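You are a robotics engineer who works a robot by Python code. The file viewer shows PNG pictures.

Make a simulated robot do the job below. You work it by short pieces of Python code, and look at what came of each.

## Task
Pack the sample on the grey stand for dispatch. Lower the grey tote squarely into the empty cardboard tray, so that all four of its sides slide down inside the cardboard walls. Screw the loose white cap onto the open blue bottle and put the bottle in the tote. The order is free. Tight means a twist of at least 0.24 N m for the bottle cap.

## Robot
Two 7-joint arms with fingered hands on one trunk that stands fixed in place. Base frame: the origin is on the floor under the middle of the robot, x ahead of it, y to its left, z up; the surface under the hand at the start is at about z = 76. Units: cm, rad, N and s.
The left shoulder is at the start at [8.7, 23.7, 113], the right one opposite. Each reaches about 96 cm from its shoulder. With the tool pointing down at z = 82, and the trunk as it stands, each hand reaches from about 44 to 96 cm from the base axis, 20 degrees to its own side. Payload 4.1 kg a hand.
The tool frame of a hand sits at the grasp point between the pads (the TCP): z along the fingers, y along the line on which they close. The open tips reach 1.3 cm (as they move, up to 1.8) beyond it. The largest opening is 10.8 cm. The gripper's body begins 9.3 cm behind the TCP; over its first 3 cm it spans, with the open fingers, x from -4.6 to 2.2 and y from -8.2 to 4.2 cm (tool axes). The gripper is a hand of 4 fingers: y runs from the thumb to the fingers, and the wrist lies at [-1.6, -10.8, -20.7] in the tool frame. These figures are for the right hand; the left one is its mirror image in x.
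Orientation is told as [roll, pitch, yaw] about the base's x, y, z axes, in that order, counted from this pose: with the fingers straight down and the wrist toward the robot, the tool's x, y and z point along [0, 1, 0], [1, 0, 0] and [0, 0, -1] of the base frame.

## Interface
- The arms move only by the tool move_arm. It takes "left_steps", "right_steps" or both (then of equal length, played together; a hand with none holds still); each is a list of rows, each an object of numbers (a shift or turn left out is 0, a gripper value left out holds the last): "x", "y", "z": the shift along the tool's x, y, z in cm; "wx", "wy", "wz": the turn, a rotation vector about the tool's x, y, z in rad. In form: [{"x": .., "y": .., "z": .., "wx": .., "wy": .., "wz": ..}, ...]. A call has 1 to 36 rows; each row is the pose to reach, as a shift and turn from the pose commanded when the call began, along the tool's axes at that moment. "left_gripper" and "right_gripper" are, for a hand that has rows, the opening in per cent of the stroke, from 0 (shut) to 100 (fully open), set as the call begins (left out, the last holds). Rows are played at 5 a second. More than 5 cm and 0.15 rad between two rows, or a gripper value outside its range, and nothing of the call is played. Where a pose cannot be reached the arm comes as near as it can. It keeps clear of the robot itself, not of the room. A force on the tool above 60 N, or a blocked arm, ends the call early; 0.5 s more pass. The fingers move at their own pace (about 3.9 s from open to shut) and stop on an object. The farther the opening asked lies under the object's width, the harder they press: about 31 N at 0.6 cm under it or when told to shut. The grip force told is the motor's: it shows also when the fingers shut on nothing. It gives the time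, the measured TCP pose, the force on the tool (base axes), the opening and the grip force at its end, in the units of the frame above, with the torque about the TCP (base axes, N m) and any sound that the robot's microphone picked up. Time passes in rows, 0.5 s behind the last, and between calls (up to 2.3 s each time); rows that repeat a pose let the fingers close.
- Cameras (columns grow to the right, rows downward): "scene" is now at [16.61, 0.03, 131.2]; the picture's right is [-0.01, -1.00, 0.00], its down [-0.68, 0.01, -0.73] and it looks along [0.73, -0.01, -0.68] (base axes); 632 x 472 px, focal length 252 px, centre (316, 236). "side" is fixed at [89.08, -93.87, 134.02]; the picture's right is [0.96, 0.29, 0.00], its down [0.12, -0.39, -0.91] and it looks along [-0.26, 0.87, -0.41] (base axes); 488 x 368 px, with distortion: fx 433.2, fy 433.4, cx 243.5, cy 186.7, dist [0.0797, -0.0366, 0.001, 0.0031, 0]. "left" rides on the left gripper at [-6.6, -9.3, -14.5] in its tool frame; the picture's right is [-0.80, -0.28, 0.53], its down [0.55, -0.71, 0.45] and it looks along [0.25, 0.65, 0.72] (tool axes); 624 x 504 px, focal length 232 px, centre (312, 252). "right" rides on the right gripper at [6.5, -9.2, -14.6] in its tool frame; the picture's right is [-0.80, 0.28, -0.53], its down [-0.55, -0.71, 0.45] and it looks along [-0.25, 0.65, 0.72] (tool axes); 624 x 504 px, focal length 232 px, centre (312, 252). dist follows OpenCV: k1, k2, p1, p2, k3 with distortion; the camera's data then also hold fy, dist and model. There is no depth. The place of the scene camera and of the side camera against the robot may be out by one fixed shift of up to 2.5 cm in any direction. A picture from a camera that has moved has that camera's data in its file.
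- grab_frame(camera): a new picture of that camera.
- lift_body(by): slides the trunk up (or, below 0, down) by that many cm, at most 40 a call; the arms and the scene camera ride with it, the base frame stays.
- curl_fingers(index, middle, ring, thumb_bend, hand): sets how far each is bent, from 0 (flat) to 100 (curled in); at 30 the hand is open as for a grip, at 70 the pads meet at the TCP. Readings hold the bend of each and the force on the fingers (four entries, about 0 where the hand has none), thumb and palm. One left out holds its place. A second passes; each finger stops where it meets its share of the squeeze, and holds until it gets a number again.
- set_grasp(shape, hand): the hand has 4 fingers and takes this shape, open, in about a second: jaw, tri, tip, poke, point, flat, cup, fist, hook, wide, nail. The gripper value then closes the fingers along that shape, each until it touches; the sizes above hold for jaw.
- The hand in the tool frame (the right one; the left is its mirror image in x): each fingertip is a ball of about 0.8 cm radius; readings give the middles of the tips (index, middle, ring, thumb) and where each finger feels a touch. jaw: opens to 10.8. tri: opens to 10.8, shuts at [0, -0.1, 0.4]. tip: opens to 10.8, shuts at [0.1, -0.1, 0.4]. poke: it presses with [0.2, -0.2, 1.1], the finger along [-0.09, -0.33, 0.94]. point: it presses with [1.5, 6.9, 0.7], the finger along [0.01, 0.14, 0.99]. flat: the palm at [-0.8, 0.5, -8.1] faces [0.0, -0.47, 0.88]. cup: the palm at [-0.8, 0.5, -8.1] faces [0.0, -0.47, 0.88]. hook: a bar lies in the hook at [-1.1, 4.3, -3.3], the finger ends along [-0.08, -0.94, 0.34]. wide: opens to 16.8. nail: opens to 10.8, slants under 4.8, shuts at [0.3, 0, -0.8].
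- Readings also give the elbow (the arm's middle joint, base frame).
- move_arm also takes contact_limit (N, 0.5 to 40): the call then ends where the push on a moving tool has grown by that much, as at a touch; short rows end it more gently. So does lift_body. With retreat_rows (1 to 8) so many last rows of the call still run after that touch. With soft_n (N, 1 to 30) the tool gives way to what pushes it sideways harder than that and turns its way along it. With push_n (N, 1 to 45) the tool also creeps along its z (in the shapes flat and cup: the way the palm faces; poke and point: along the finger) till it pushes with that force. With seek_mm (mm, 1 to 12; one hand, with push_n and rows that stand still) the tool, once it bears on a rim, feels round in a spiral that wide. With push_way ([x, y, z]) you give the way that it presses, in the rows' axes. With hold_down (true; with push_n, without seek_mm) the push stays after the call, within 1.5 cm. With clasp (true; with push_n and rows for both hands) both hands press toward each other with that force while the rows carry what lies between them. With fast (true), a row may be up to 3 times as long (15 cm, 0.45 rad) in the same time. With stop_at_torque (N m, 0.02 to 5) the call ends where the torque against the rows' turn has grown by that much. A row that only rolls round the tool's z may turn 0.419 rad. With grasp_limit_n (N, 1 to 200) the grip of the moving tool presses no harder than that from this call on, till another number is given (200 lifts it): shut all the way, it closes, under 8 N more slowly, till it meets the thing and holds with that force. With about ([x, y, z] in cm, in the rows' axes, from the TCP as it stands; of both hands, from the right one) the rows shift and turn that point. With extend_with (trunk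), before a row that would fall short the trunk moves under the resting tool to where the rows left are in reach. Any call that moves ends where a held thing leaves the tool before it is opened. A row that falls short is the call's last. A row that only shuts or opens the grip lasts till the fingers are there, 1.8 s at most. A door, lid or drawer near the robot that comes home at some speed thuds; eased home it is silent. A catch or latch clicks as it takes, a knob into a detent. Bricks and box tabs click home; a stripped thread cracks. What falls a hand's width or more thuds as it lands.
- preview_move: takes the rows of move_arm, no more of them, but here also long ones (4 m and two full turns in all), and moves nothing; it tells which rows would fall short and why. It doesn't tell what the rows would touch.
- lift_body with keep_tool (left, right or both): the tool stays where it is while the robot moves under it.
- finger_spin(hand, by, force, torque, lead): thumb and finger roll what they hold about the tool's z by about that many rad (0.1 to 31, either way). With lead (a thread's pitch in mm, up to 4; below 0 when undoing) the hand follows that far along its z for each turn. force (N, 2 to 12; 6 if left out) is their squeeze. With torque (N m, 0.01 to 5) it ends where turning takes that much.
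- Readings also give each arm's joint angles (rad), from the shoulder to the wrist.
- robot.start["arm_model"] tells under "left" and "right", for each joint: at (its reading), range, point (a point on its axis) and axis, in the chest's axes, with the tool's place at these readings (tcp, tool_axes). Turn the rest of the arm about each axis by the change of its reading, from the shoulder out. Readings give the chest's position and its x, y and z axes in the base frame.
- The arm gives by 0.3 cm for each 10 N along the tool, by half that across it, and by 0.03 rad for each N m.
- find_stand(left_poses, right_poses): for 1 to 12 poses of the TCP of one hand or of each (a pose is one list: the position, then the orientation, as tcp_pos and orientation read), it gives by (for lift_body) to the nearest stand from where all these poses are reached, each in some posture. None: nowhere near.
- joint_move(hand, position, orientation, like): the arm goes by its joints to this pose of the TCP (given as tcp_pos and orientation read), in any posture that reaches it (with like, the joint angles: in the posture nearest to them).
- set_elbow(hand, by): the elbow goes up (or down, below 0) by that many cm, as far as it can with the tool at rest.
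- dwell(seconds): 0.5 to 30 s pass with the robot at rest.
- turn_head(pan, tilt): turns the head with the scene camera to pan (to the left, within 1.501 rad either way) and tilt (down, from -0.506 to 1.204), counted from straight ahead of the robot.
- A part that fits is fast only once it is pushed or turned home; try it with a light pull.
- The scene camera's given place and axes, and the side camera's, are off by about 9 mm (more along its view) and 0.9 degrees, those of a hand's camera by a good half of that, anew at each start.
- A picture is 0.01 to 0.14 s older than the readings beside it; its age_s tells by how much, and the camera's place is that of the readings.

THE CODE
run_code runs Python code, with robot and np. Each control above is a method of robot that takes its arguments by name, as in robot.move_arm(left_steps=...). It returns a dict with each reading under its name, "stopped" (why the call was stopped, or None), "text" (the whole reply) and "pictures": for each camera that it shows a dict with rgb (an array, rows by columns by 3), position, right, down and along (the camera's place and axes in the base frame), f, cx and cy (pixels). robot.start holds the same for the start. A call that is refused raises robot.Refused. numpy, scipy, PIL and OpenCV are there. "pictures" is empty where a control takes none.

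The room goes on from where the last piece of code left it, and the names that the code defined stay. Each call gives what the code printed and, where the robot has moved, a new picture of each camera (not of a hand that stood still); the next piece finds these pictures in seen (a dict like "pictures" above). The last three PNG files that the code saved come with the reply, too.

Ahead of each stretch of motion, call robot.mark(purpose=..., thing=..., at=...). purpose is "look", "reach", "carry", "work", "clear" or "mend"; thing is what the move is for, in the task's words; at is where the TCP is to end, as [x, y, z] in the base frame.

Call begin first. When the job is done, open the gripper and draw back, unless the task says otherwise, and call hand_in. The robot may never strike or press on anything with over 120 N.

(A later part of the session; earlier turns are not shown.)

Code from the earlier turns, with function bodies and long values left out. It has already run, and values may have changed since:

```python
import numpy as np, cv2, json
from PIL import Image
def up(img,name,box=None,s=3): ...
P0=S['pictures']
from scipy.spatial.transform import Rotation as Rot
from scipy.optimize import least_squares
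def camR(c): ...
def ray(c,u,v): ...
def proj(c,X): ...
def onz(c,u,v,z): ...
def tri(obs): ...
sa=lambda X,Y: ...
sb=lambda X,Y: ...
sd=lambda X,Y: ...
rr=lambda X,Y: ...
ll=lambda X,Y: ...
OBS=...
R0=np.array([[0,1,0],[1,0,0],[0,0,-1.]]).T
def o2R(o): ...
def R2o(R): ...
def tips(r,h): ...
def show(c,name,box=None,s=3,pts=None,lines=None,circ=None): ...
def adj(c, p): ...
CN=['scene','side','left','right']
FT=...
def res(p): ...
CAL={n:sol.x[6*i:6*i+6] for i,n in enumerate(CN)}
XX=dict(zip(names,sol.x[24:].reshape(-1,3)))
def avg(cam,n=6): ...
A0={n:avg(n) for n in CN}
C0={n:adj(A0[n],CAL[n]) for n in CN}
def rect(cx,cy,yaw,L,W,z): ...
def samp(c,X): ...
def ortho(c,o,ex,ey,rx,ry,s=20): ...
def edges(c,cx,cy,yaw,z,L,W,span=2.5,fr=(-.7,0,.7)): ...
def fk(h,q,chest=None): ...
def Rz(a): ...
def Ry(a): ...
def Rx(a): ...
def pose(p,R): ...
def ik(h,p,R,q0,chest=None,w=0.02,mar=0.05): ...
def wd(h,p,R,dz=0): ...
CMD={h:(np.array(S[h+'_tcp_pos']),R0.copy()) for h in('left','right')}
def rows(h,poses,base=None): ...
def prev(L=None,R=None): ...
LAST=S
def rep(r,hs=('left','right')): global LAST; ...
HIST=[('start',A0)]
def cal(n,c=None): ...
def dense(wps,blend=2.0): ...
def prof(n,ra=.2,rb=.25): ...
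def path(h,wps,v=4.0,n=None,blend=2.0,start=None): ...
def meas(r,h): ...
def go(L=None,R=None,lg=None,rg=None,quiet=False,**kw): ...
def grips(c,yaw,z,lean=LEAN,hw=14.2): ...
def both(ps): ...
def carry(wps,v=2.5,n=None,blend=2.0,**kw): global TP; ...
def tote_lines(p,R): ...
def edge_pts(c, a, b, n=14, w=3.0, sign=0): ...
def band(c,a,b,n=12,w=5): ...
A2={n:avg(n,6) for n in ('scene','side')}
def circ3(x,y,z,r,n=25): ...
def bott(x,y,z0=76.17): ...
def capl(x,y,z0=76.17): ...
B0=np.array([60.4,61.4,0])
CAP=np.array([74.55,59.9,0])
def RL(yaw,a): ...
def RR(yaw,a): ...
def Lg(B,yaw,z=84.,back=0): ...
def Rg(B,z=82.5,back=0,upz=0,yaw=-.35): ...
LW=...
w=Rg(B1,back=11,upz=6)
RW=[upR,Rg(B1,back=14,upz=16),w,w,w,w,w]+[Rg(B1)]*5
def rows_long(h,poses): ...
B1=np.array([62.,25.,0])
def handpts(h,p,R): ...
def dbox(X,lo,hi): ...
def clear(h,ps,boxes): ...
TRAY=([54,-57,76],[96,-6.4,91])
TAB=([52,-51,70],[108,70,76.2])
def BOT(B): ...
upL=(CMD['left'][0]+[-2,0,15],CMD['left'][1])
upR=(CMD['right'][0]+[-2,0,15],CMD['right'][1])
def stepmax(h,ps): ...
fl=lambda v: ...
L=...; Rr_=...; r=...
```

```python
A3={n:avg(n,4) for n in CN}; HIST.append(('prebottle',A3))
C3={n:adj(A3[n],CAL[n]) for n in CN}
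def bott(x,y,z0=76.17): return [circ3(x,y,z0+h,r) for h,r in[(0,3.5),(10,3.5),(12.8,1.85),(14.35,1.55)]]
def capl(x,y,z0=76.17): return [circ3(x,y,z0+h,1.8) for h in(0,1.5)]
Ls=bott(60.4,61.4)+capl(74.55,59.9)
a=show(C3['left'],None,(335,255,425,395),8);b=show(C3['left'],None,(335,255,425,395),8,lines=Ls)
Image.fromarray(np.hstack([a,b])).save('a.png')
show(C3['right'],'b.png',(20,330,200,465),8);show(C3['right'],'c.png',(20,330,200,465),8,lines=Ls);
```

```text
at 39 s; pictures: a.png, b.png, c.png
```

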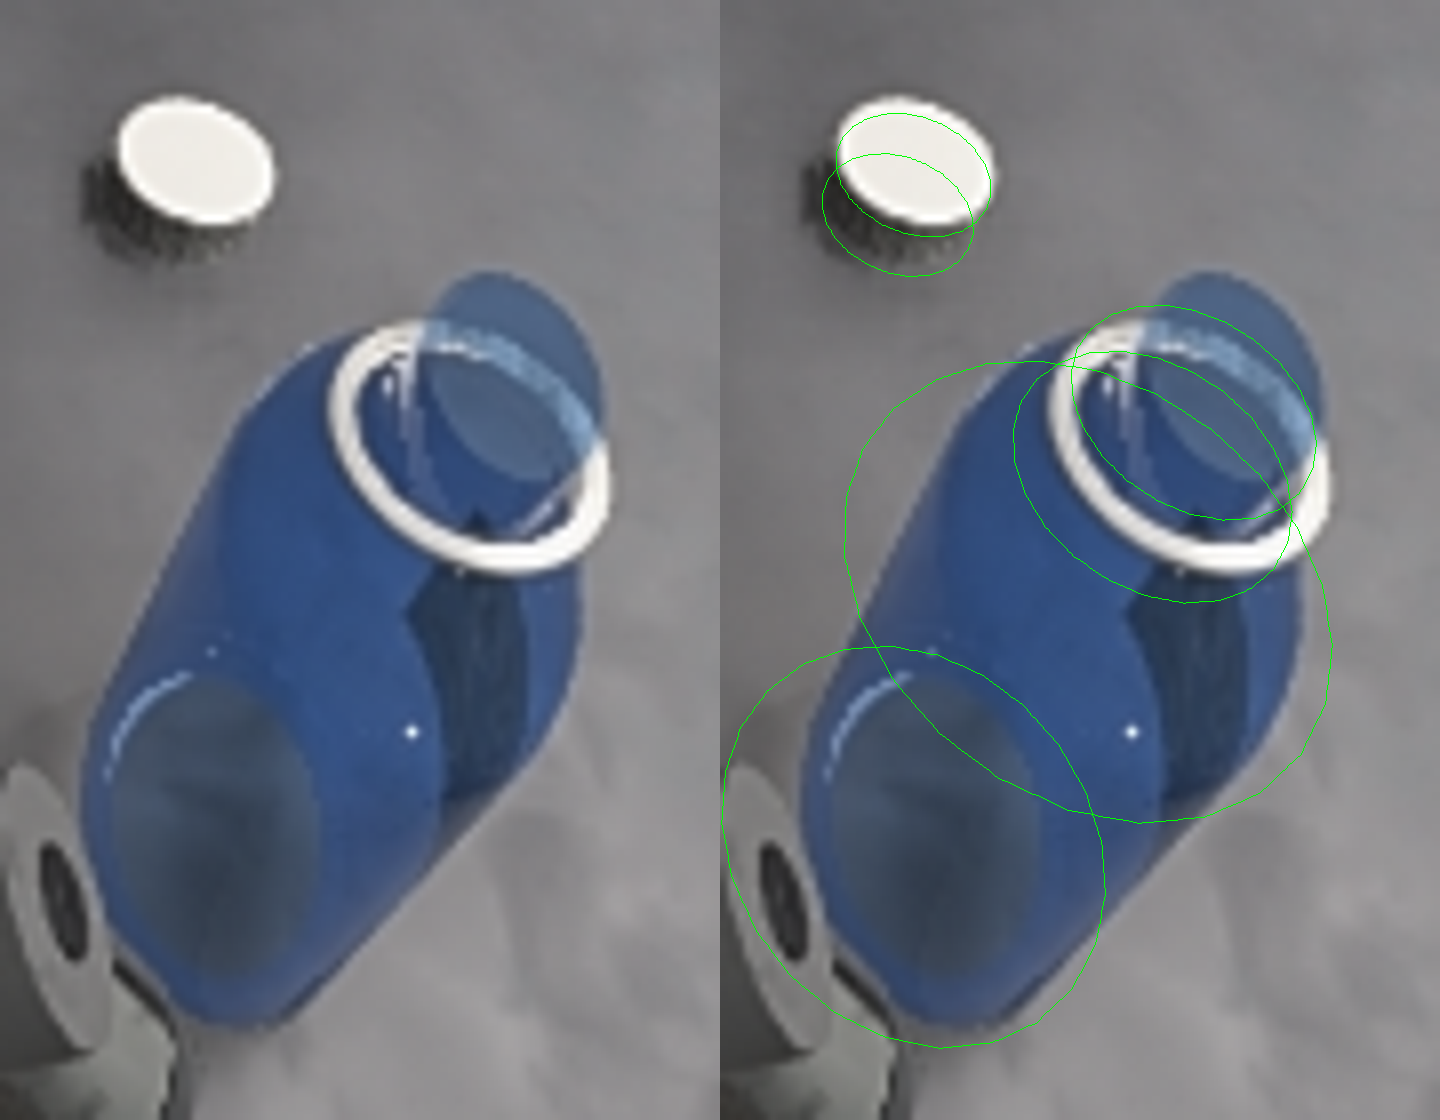

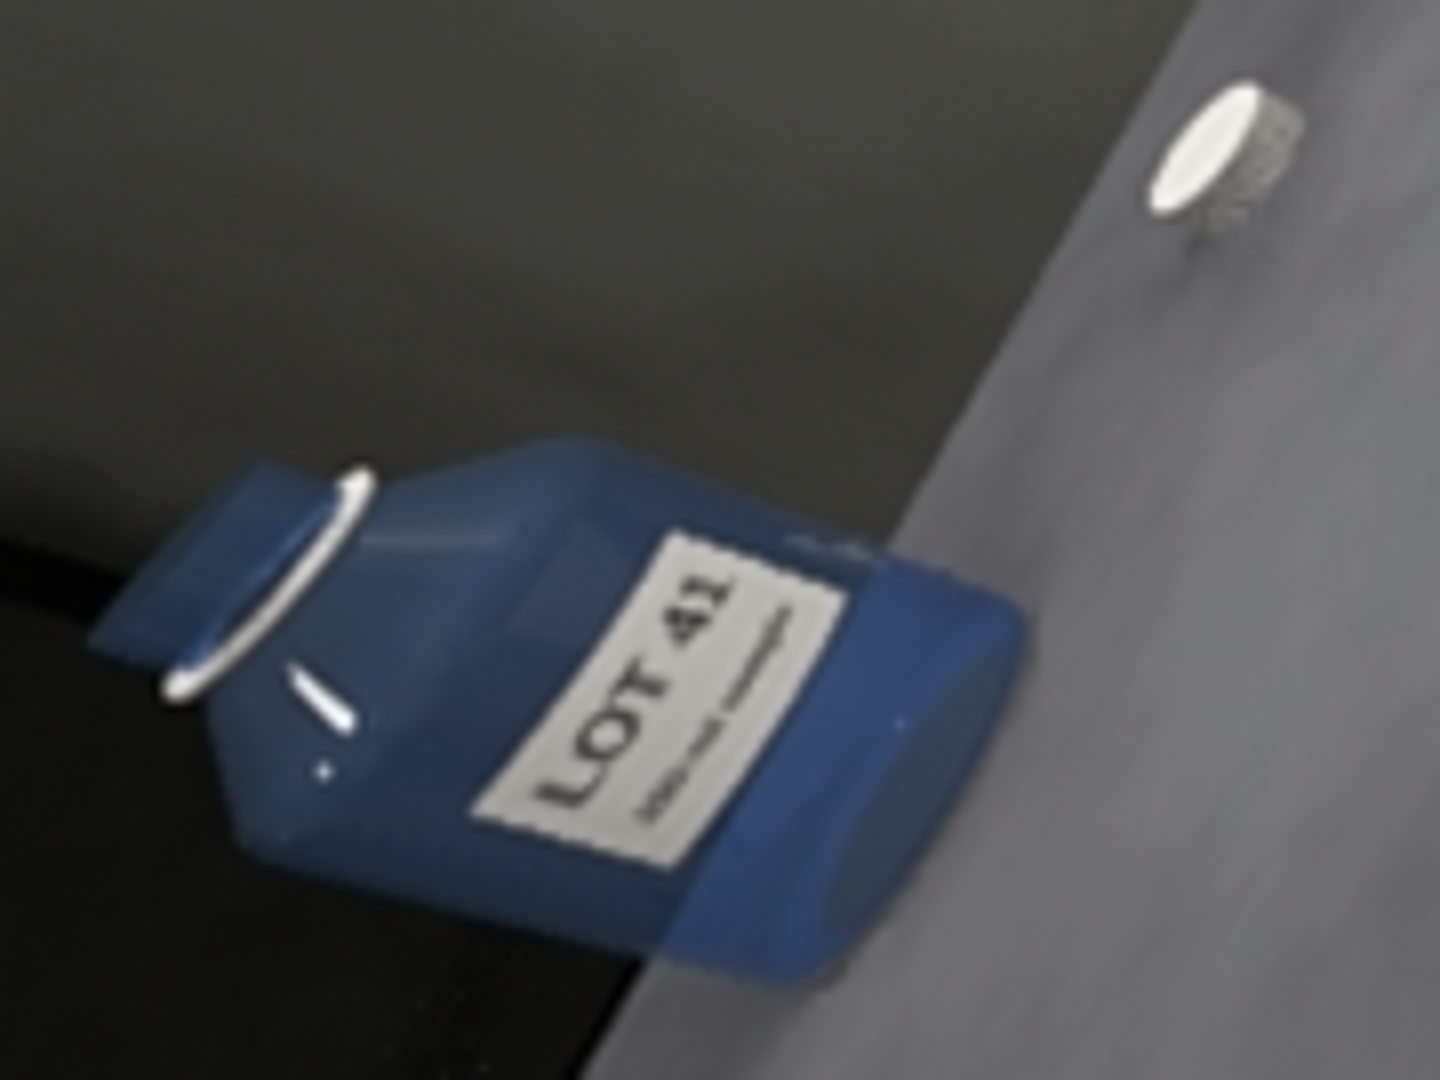

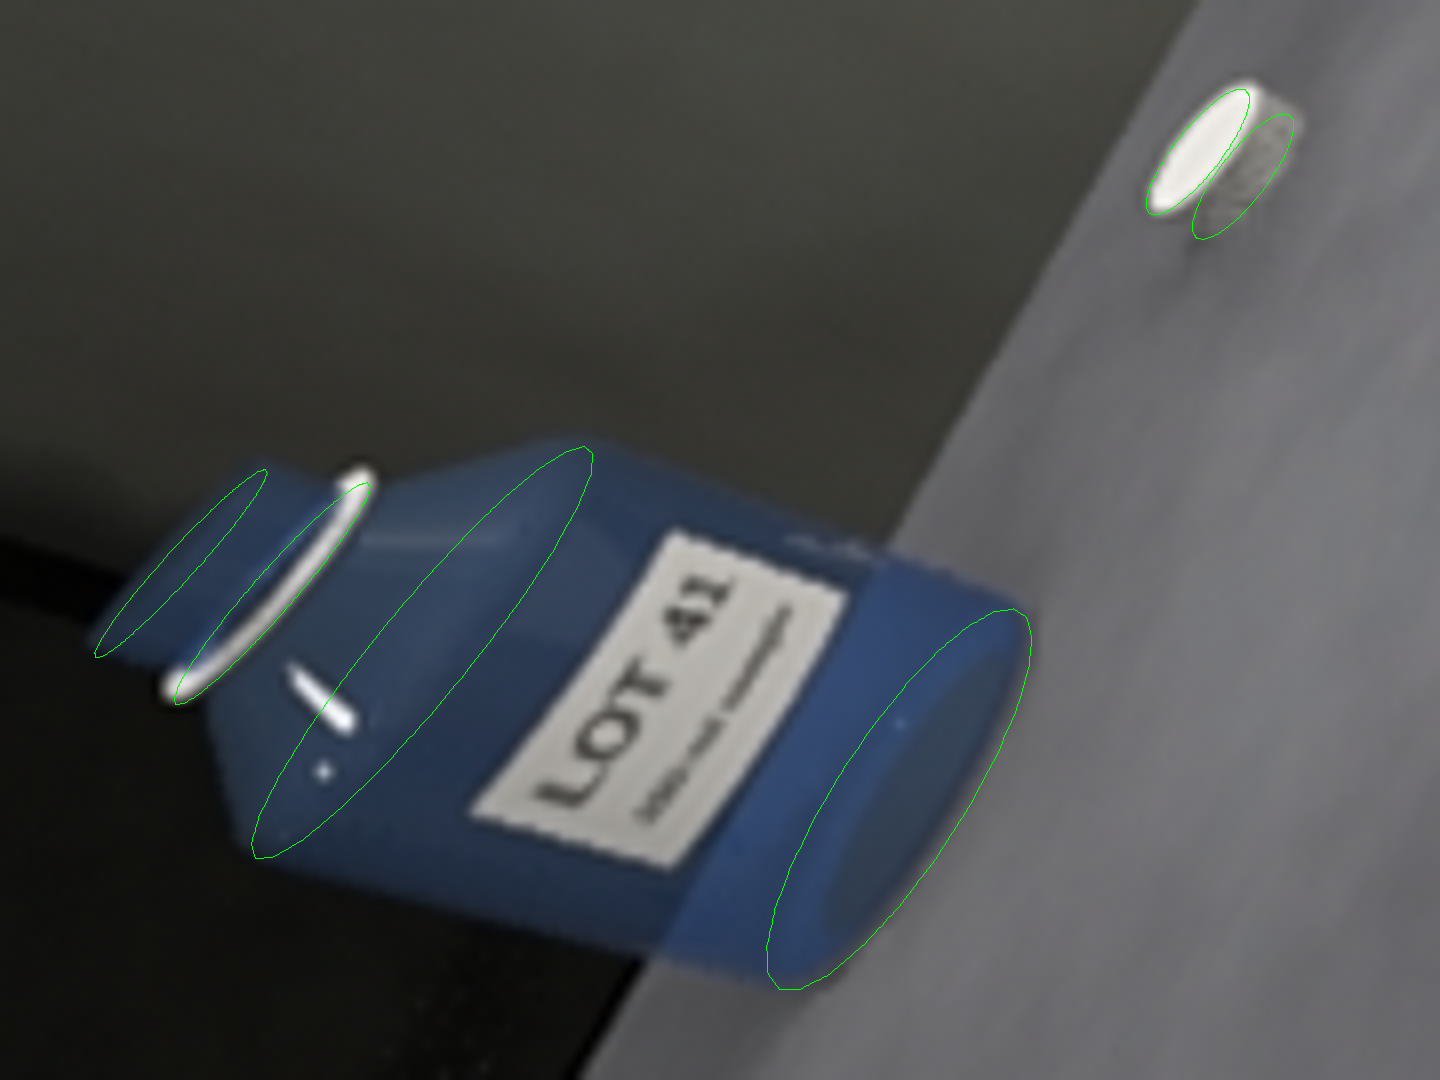

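```python
def ell3(x,y,z,a,b,th,n=49):
    t=np.linspace(0,2*np.pi,n); return np.c_[a*np.cos(t),b*np.sin(t),np.zeros(n)]@Rz(th).T+[x,y,z]
def fitcirc(Pq):
    Pq=np.array(Pq)[:,:2]; s=np.linalg.lstsq(np.c_[2*Pq,np.ones(len(Pq))],(Pq**2).sum(1),rcond=None)[0]; return s[0],s[1],np.sqrt(s[2]+s[0]**2+s[1]**2)
def white_contour(c,box,thr,s=8,ch=0,hull=True):
    im=np.array(Image.fromarray(c['rgb']).crop(box).resize(((box[2]-box[0])*s,(box[3]-box[1])*s),Image.BICUBIC))
    m=(im[...,ch]>thr).astype(np.uint8); cs,_=cv2.findContours(m,cv2.RETR_EXTERNAL,cv2.CHAIN_APPROX_NONE); k=max(cs,key=cv2.contourArea)
    if hull:k=cv2.convexHull(k)
    return (k[:,0,:]+.5)/s+box[:2]
def cen(k): (x,y),_,_=cv2.fitEllipse(k.astype(np.float32)); return x,y
capobs=[]
for c,n in[(C3['left'],'l'),(C3['right'],'r'),(C3['scene'],'s'),(C0['left'],'l0'),(cal('right',HIST[1][1]['right']),'r1'),(C3['side'],'sd')]:
    u,v=proj(c,[74.55,59.9,77.7])[0].astype(int); k=white_contour(c,(u-15,v-15,u+15,v+15) if n!='sd' else (u-9,v-5,u+9,v+5),190 if n!='sd' else 225,hull=False); capobs.append((c,k))
    print(n,np.round(fitcirc([onz(c,*p,77.7) for p in k]),2))
print(tri([(c,*cen(k)) for c,k in capobs]))
k=white_contour(C3['left'],(372,290,416,332),170)
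for z in (88.8,89,89.2,89.4): print(z,np.round(fitcirc([onz(C3['left'],*p,z) for p in k]),2))
print(tri([(C3['left'],335+468/8,255+447/8),(C3['right'],20+268/8,330+585/8)]))
# bottom inner ellipse
Pq=np.array([onz(C3['left'],335+X/8,255+Y/8,76.3) for X,Y in[(200,676),(150,700),(118,760),(113,820),(130,890),(170,950),(235,982),(285,955),(315,890),(320,830),(300,750),(255,695)]])
print(cv2.fitEllipse(Pq[:,:2].astype(np.float32)))
```

```text
l [74.92 59.77  1.8 ]
r [74.51 59.46  1.81]
s [74.5  59.87  1.81]
l0 [74.61 59.92  1.79]
r1 [74.89 60.11  1.97]
sd [74.69 59.48  1.78]
(array([74.68980662, 59.88959742, 77.64212977]), [[-0.5, 0.9], [-0.6, -0.2], [0.4, -0.4], [0.0, -0.3], [-0.7, -0.2], [0.1, -0.3]])
88.8 [61.02 60.63  1.9 ]
89 [60.89 60.74  1.88]
89.2 [60.76 60.84  1.86]
89.4 [60.64 60.94  1.84]
(array([60.44235393, 61.00846879, 89.26008375]), [[-0.1, 1.4], [0.1, -1.1]])
((60.60691452026367, 60.95574951171875), (3.795391082763672, 5.384754180908203), 81.85541534423828)
at 39 s; pictures: none, as the robot has not moved
```

```python
B0=np.array([60.55,61.0,0]); CAP=np.array([74.68,59.88,0]); YB=1.43
def dbot(X,B):
    rho=np.linalg.norm(X[:2]-B[:2]); prof_=np.array([(r,z) for r,z in zip(np.interp(np.arange(76,90.7,.2),[76,86.2,88.8,90.6],[3.6,3.6,1.9,1.7]),np.arange(76,90.7,.2))])
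    return np.min(np.hypot(np.maximum(0,rho-prof_[:,0]),X[2]-prof_[:,1]))
g=Lg(B0,YB,83.5)
L=path('left',[Lg(B0,YB,83.5,back=10),g],v=3.2,blend=1.5)
print(len(L),[round(float(min(dbot(X,B0)-r for X,r in handpts('left',p,R))),1) for p,R in L])
pv=prev(L+[Lg(B0,YB,87),Lg((B0+B1)/2,.6,87),Lg(B1,-.3,87),Lg(B1,-.3,83.5),Lg(B1,-.3,83.5,back=12)]);print(pv['text'])
if 'every row' in pv['text']:
    robot.mark(purpose='reach',thing='blue bottle',at=fl(g[0]))
    r=go(L)
```

```text
17 [8.6, 8.4, 7.9, 7.3, 6.8, 6.4, 6.1, 5.9, 5.9, 5.7, 5.5, 5.2, 3.6, 1.9, 1.6, 1.5, 1.5]
every row is in reach
left fingertips at the last pose, as now bent (base frame): [[69.6, 29.3, 93.2], [70.2, 30.6, 92.0], [70.6, 32.1, 91.0], [58.4, 34.2, 92.3]]
t 42.3 stopped: None
  * left joints allow a turn about the tool's z of [6.283, -2.967]
left [60.69 60.75 83.69] dp [-0.16 -0.21  0.19] dR [-0.002 -0.002  0.   ] F [-0.2, -0.2, -0.7] T [0.0, 0.0, 0.01] w 10.47 gf 0.0
   ff [0.0, 0.0, 0.0, 0.0, 0.1, 0.1] tips [[-0.9, 6.12, 0.38], [1.05, 6.15, 0.42], [2.78, 6.15, 0.07], [0.69, -6.14, 0.24]] q [0.176, 0.545, 0.262, 1.859, 0.012, -1.367, 1.546] elb [16.75, 43.95, 80.76]
chest [0.49, 0.17, 112.04]
at 42 s; pictures: scene, left, side
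```

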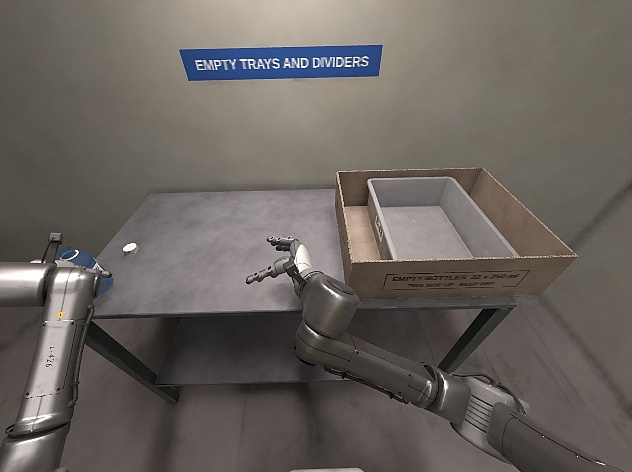

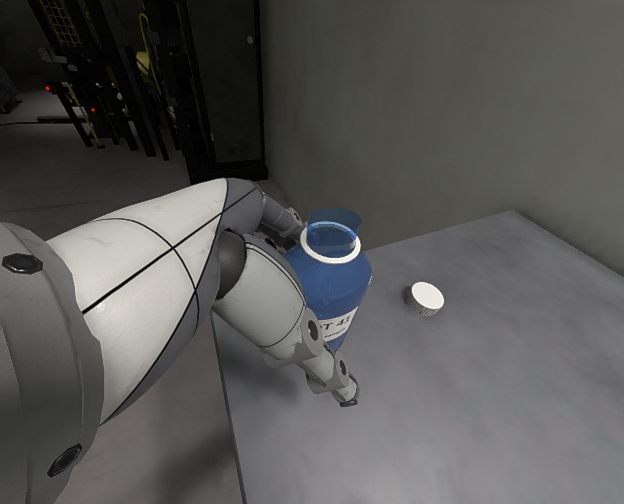

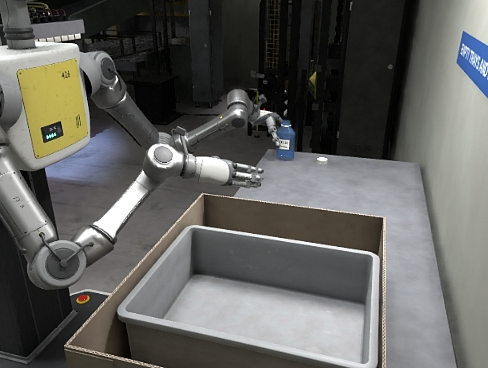

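```python
A4={'left':avg('left',4)}; HIST.append(('atbottle',A4)); c=adj(A4['left'],CAL['left'])
ring4=white_contour(c,(296,218,368,268),175)
for z in (89,89.2,89.4): print(z,np.round(fitcirc([onz(c,*p,z) for p in ring4]),2))
k=white_contour(c,(405,275,450,316),200,hull=False); capobs.append((c,k))
print(np.round(fitcirc([onz(c,*p,77.65) for p in k]),2)); print(tri([(c_,*cen(k_)) for c_,k_ in capobs]))
show(c,'a.png',(280,195,460,355),7,lines=[circ3(*B0[:2],89.2,1.86),ell3(*B0[:2],90.55,1.6,1.15,-.14),ell3(*B0[:2],86.2,3.6,2.5,-.14)]+capl(*CAP[:2]))
x,y,_=fitcirc([onz(c,*p,89.2) for p in ring4])
if np.hypot(x-B0[0],y-B0[1])<.6:
    r=go([CMD['left']]*2,lg=0,grasp_limit_n=15)
```

```text
89 [61.22 61.47  1.9 ]
89.2 [61.09 61.29  1.86]
89.4 [60.95 61.11  1.82]
[75.32 60.    1.79]
(array([74.72288927, 59.85929509, 77.70182045]), [[-0.3, 0.6], [-0.6, -0.5], [0.5, -0.6], [-0.0, -0.5], [-0.5, -0.2], [0.2, -0.4], [-2.9, 1.6]])
at 42 s; pictures: a.png
```

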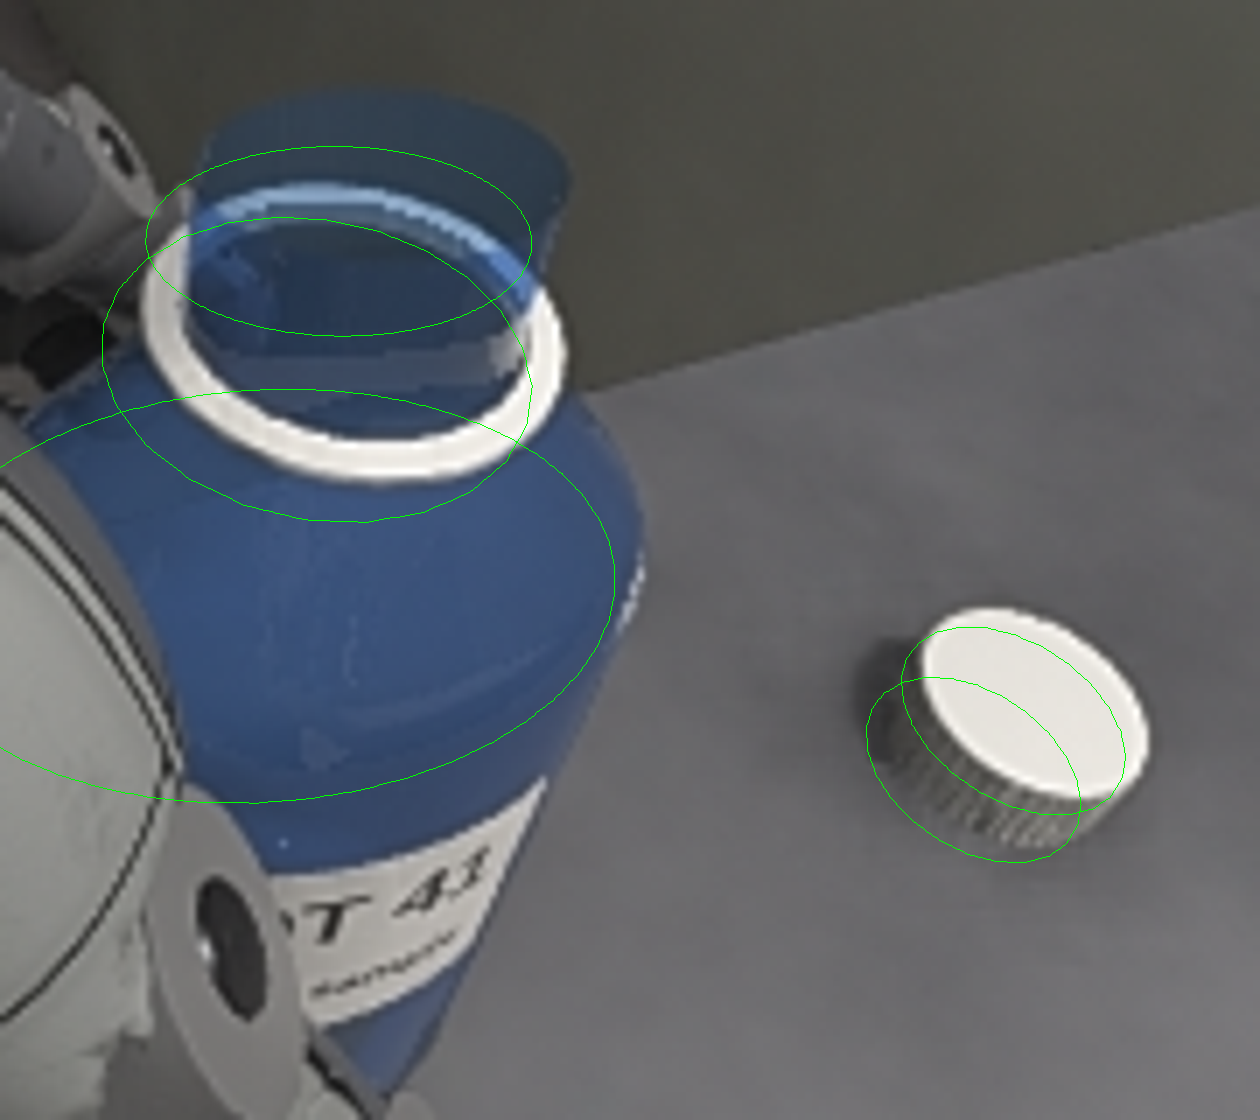

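```python
PT=[]  # (camname, camdict, point name,u,v,sigma)
for k_,o in OBS.items():
    if k_ in('cap','botTop'): continue
    for n,u,v in o: PT.append((n,P0[n],k_,u,v,1.5 if 'tote' in k_ else .9))
raw=[('left',A3['left']),('right',A3['right']),('scene',A3['scene']),('left',A0['left']),('right',HIST[1][1]['right']),('side',A3['side']),('left',A4['left'])]
CI=[(n,c_,'cap',np.array(cen(k_)),.5) for (n,c_),(_,k_) in zip(raw,capobs)]
CI+=[('left',A3['left'],'ring',np.array([335+468/8,255+447/8]),.6),('right',A3['right'],'ring',np.array([20+268/8,330+585/8]),.6),
     ('left',A4['left'],'ring',np.array([280+353.5/7,195+332/7]),.7),('scene',P0['scene'],'ring',np.array([50+243/13,230+332/13]),.6),('side',A2['side'],'ring',np.array([268+218/12,112+158/12]),.6)]
def pcen(c,X,r):
    q=proj(c,circ3(*X,r,73)); return (q.max(0)+q.min(0))/2
def bundle(extra=None,verbose=True):
    global CAL,XX
    nm=sorted(set(a[2] for a in PT+CI))
    def res(p):
        cp={n:p[6*i:6*i+6] for i,n in enumerate(CN)}; X=dict(zip(nm,p[24:].reshape(-1,3))); r=[]
        for n,c_,k_,uv,s in CI: r+=list((pcen(adj(c_,cp[n]),X[k_],1.8)-uv)/s)
        for n,c_,k_,u,v,s in PT: r+=list((proj(adj(c_,cp[n]),X[k_])[0]-[u,v])/s)
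        for n,Xk,u,v,s in FT: r+=list((proj(adj(P0[n],cp[n]),Xk)[0]-[u,v])/(s*(2.5 if n in('left','right') else 1.3)))
        for i,(st,sr) in enumerate([(1.5,.011),(1.5,.011),(.35,.006),(.35,.006)]): r+=list(p[6*i:6*i+3]/st)+list(p[6*i+3:6*i+6]/sr)
        for g in (['toteFL','toteFR','toteNR','toteNL'],['trayFL','trayNL','trayNR'],['trayNLb','tabNL','tabFL']):
            z=np.array([X[k][2] for k in g]); r+=list((z-z.mean())/.1)
        r+=list((X['trayNL'][:2]-X['trayNLb'][:2])/.1)
        if extra: r+=extra(X,cp)
        return np.array(r)
    s=least_squares(res,np.r_[np.concatenate([CAL[n] for n in CN]),np.concatenate([XX[k] for k in nm])])
    CAL={n:s.x[6*i:6*i+6] for i,n in enumerate(CN)}; XX.update(zip(nm,s.x[24:].reshape(-1,3)))
    np.set_printoptions(suppress=True,linewidth=200)
    print('cost',s.cost); print(np.round(s.x[:24].reshape(4,6),3))
    for k in nm: print(k,np.round(XX[k],2))
    print(np.round(s.fun[:2*len(CI)],1))
XX['ring']=np.array([60.5,61,89.2])
PT+=[('left',A3['left'],'tabFL',310,185,1.),('left',A3['left'],'tabNL',301,428.5,1.),('right',A3['right'],'tabFL',204,269,1.)]
bundle()
```

```text
cost 16.53602886507105
[[-1.691 -1.887 -0.639  0.007 -0.006  0.02 ]
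 [ 1.243 -0.723  0.409 -0.001  0.001  0.001]
 [-0.824  0.176  0.234  0.004 -0.003  0.002]
 [ 0.009  0.159  0.667 -0.005 -0.001  0.001]]
cap [74.94 60.1  77.67]
ring [60.67 61.31 89.3 ]
tabFL [108.72  69.41  76.22]
tabNL [52.23 69.78 76.23]
toteFL [100.13  29.22  87.87]
toteFR [95.16 -0.38 87.87]
toteNL [60.76 35.22 87.88]
toteNR [56.07  6.45 87.86]
trayFL [95.6  -6.44 90.91]
trayNL [54.19 -6.35 90.9 ]
trayNLb [54.21 -6.38 76.23]
trayNR [ 54.19 -56.58  90.87]
[-0.7  0.2 -0.6 -0.2 -0.2 -0.4  0.  -0.4 -0.2  0.  -0.4  0.3  0.2  0.4  0.1  0.1  0.3 -0.5 -0.5 -0.1  0.4 -0.4 -0.2 -0.4]
at 42 s; pictures: none, as the robot has not moved
```

```python
g=(CMD['left'][0]+[.25,.35,0],CMD['left'][1])
r=go([g]*13,lg=0,grasp_limit_n=15)
```

```text
t 45.3 stopped: None
  * left_mean force [0.17, 0.08, 0.06]
  * left_touch [[-0.73, 1.8, 0.39], None, None, [0.43, -3.13, 0.2]]
  * right_mean force [0.05, -0.05, -0.1]
  * left joints allow a turn about the tool's z of [6.283, -2.967]
left [60.96 61.06 83.69] dp [-0.14 -0.25  0.19] dR [-0.001 -0.002  0.   ] F [-0.3, -0.5, 0.4] T [0.02, -0.04, 0.02] w 4.53 gf 7.9
   ff [1.6, 0.0, 0.1, 0.0, 1.4, 0.0] tips [[-0.86, 2.44, 0.54], [0.85, 2.95, 0.36], [2.63, 2.5, 0.09], [0.4, -3.83, 0.3]] q [0.182, 0.548, 0.265, 1.847, 0.017, -1.361, 1.545] elb [17.4, 43.97, 80.94]
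chest [0.48, 0.17, 112.04]
at 45 s; pictures: scene, left, side
```

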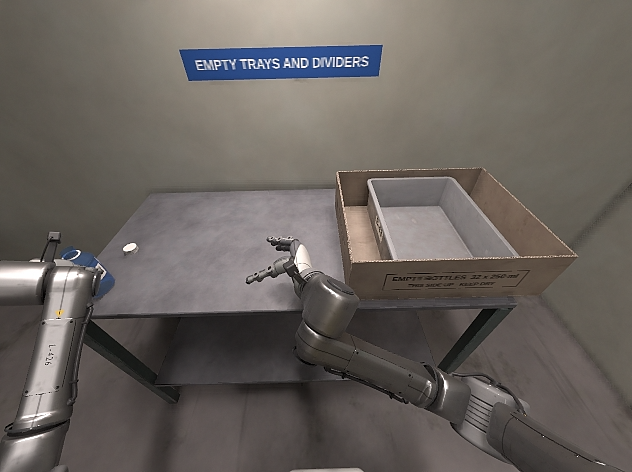

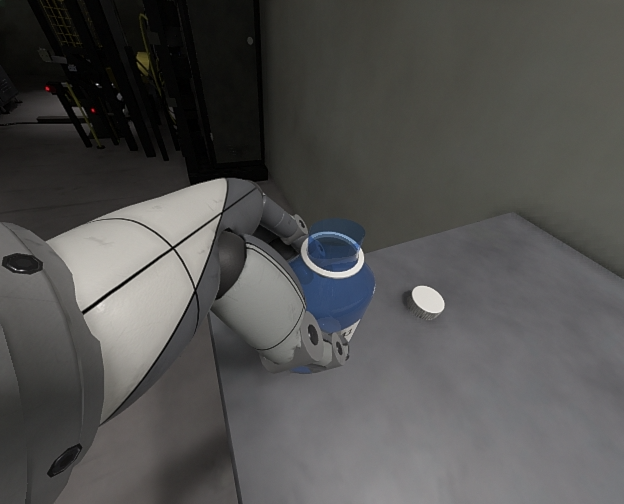

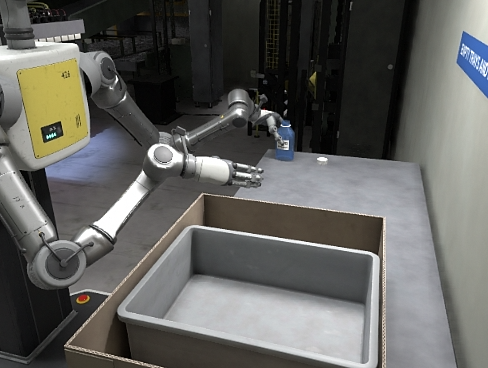

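```python
r=robot.dwell(seconds=.5); rep(r,('left',))
A5={n:avg(n,3) for n in ('left','right','side')}
def bot_lines(X,th,R=np.eye(3)):  # X: ring centre
    return [(L_-[0,0,89.3])@R.T+X for L_ in [circ3(0,0,89.3,1.85),ell3(0,0,90.7,1.6,1.15,th),ell3(0,0,86.3,3.6,2.5,th),ell3(0,0,76.6,3.55,2.5,th)]]
Ls=bot_lines(XX['ring'],-.14)+capl(*XX['cap'][:2])
show(adj(A5['left'],CAL['left']),'a.png',(280,195,460,385),6,lines=Ls)
show(adj(A5['right'],CAL['right']),'b.png',(20,330,200,465),7,lines=Ls,circ=[(p,.8) for p in tips(r,'left')]);
```

```text
t 45.8 stopped: None
  * left_mean force [-0.21, -0.12, 0.31]
  * left_touch [[-0.91, 1.95, 0.39], [0.91, 2.2, 0.44], [2.59, 1.97, 0.11], [0.41, -2.89, 0.19]]
  * right_mean force [-0.46, 0.21, -0.3]
left [60.97 61.06 83.67] dp [-0.13 -0.25  0.17] dR [-0.002 -0.002  0.   ] F [0.5, -0.2, 0.5] T [0.01, 0.01, 0.01] w 4.18 gf 15.0
   ff [8.4, 3.3, 2.2, 0.2, 13.8, 0.0] tips [[-0.86, 2.44, 0.54], [1.04, 2.68, 0.39], [2.66, 2.53, 0.03], [0.32, -3.46, 0.28]] q [0.182, 0.548, 0.265, 1.847, 0.017, -1.361, 1.545] elb [17.4, 43.97, 80.94]
chest [0.48, 0.17, 112.04]
at 46 s; pictures: scene, left, side, a.png, b.png
```

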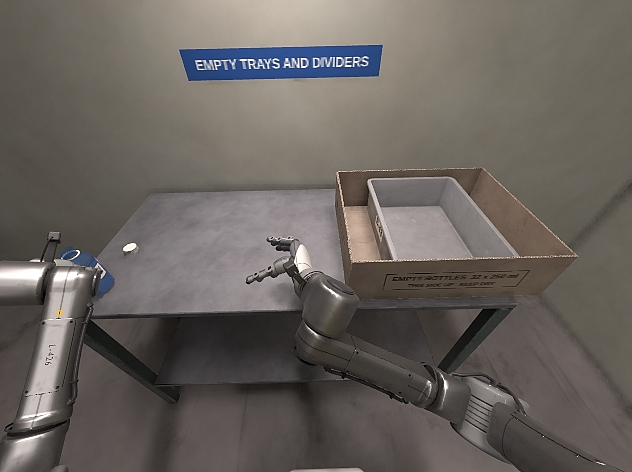

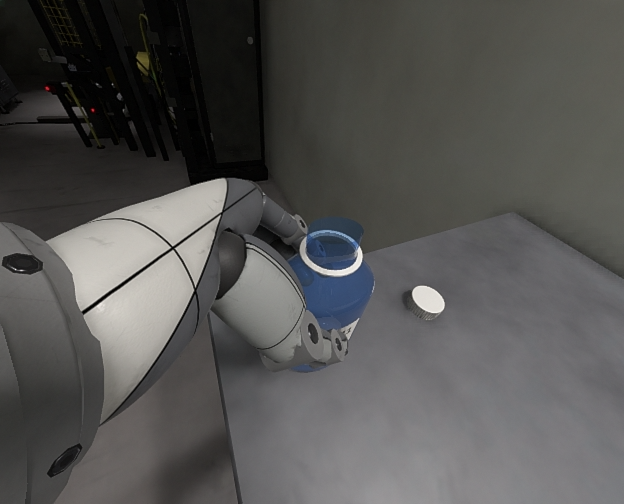

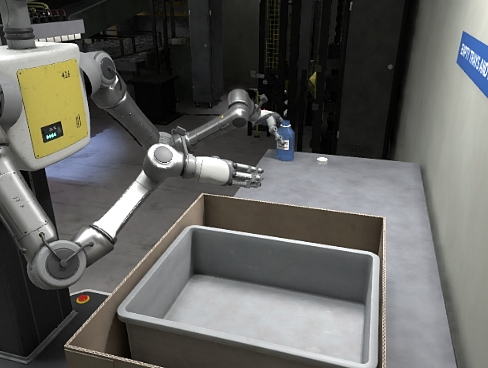

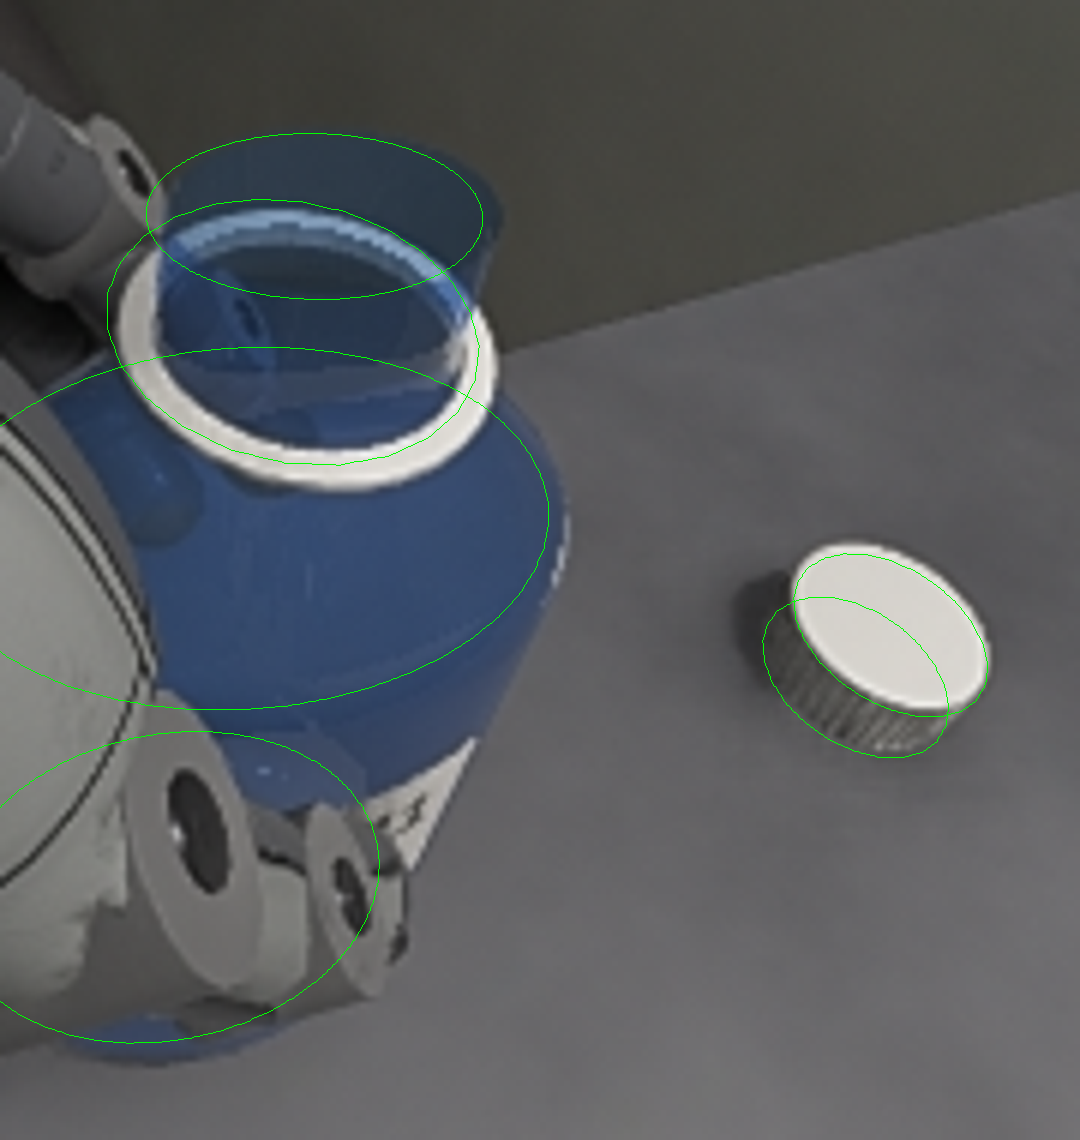

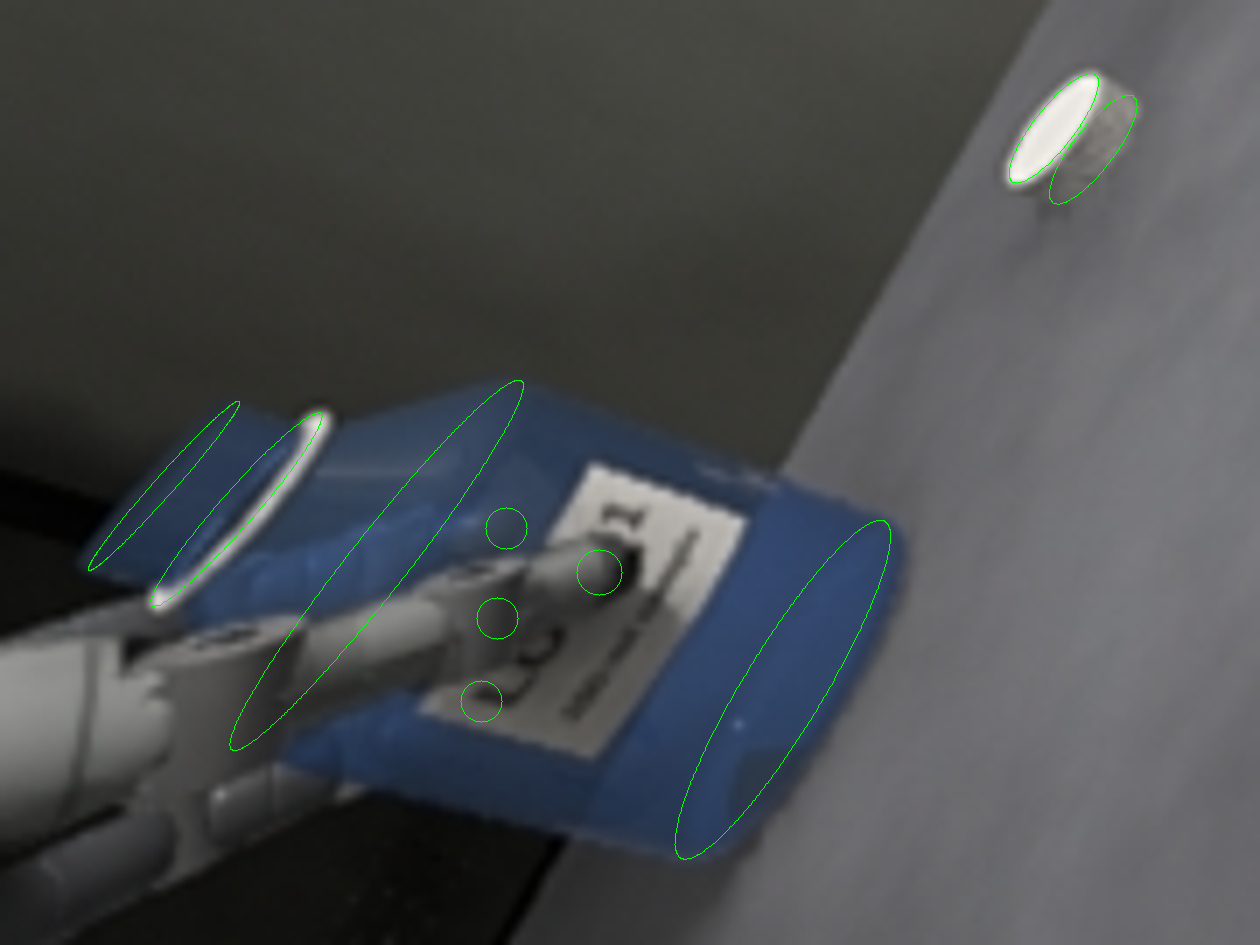

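```python
HIST.append(('heldbottle',A5)); R5=r
B1=np.array([62.,26.,0])
Bh=np.array([60.75,60.75,0])
def Lb(B,dyaw,dz): 
    p,R=G0; return (B+Rz(dyaw)@(p-Bh)+[0,0,dz],Rz(dyaw)@R)
G0=CMD['left']; dy=-.33-YB
L=path('left',[Lb(Bh,0,4),Lb(B1,dy,4),Lb(B1,dy,.7)],v=2.8,blend=1.5)
pv=prev(L);print(len(L),pv['text'])
if 'every row' in pv['text']:
    robot.mark(purpose='carry',thing='blue bottle',at=fl(Lb(B1,dy,0)[0]))
    r=go(L)
    if not r['stopped']:
        L=[Lb(B1,dy,z) for z in(.5,.3,.15,0,-.1,-.1,-.1)]
        r=go(L,contact_limit=4)
```

```text
26 every row is in reach
left fingertips at the last pose, as now bent (base frame): [[64.3, 23.7, 84.6], [65.1, 25.1, 83.5], [65.4, 26.6, 82.7], [59.1, 26.6, 84.0]]
t 51.5 stopped: None
  * left_touch [[-0.73, 1.93, 0.4], [0.94, 2.13, 0.44], [2.64, 1.91, 0.12], [0.45, -2.98, 0.23]]
  * left joints allow a turn about the tool's z of [1.92, -3.316]
left [62.37 25.43 84.41] dp [-0.11 -0.12  0.21] dR [-0.003 -0.003  0.003] F [0.2, -0.5, -0.6] T [-0.05, 0.0, 0.01] w 4.12 gf 15.3
   ff [9.2, 3.9, 1.7, 0.0, 14.5, 0.0] tips [[-0.89, 2.42, 0.34], [1.04, 2.68, 0.39], [2.66, 2.53, 0.03], [0.32, -3.46, 0.28]] q [0.408, 0.7, -0.063, 1.852, 1.342, -1.335, 0.398] elb [24.43, 47.16, 87.02]
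chest [0.53, 0.15, 112.05]
t 53.4 stopped: None
  * left_mean force [0.04, -0.45, 1.93]
  * left_touch [[-0.76, 1.92, 0.42], [0.86, 2.11, 0.42], [2.75, 1.99, 0.09], [0.44, -3.02, 0.28]]
  * right_mean force [-0.08, -0.12, 0.05]
  * left joints allow a turn about the tool's z of [1.92, -3.316]
left [62.38 25.45 83.73] dp [-0.1  -0.1   0.33] dR [-0.    -0.004  0.005] F [0.5, -0.9, 3.6] T [0.03, 0.05, -0.02] w 4.12 gf 15.0
   ff [9.4, 3.9, 1.9, 0.0, 14.7, 0.1] tips [[-0.89, 2.42, 0.34], [1.04, 2.68, 0.39], [2.66, 2.53, 0.03], [0.32, -3.46, 0.28]] q [0.4, 0.695, -0.068, 1.843, 1.337, -1.326, 0.384] elb [24.33, 46.94, 86.56]
chest [0.5, 0.12, 112.05]
at 53 s; pictures: scene, left, side
```

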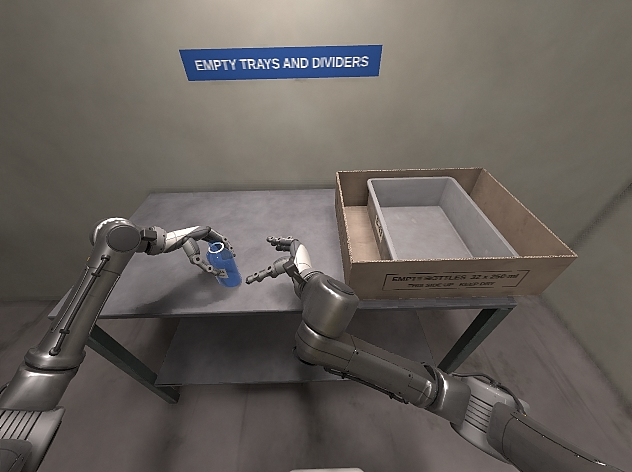

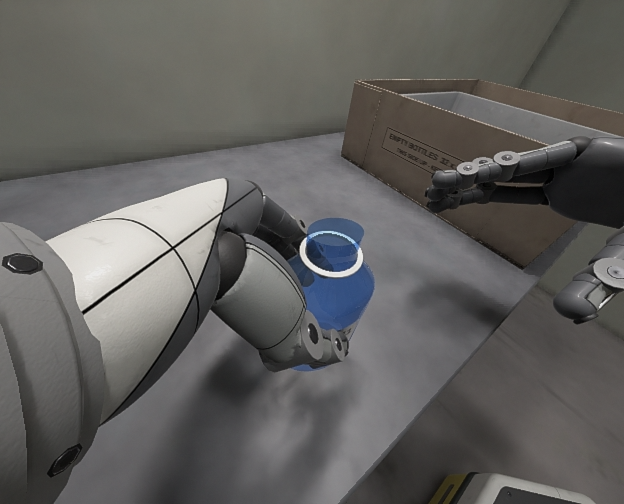

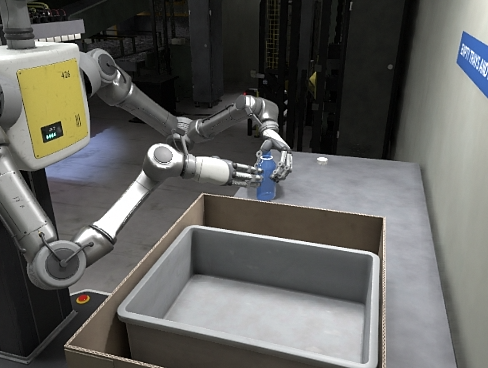

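```python
R6=r; A6={n:avg(n,3) for n in CN}; HIST.append(('bottleset',A6)); C6={n:adj(A6[n],CAL[n]) for n in CN}
Ls=bot_lines(np.array([61.95,25.9,89.3]),-.33+np.pi/2)+[rect(74.9,-31.5,0,41.4,50.25,90.9)]
cc=[(p,.8) for p in np.vstack([tips(r,'left'),tips(r,'right')])]
show(C6['left'],'a.png',(280,60,624,380),4,lines=Ls,circ=cc)
u,v=proj(C6['right'],[62,26,85])[0].astype(int); print(u,v)
show(C6['right'],'b.png',(u-90,v-80,u+90,v+80),7,lines=Ls,circ=cc)
show(C6['scene'],'c.png',(170,215,310,300),10,lines=Ls,circ=cc);
```

```text
247 330
at 53 s; pictures: a.png, b.png, c.png
```

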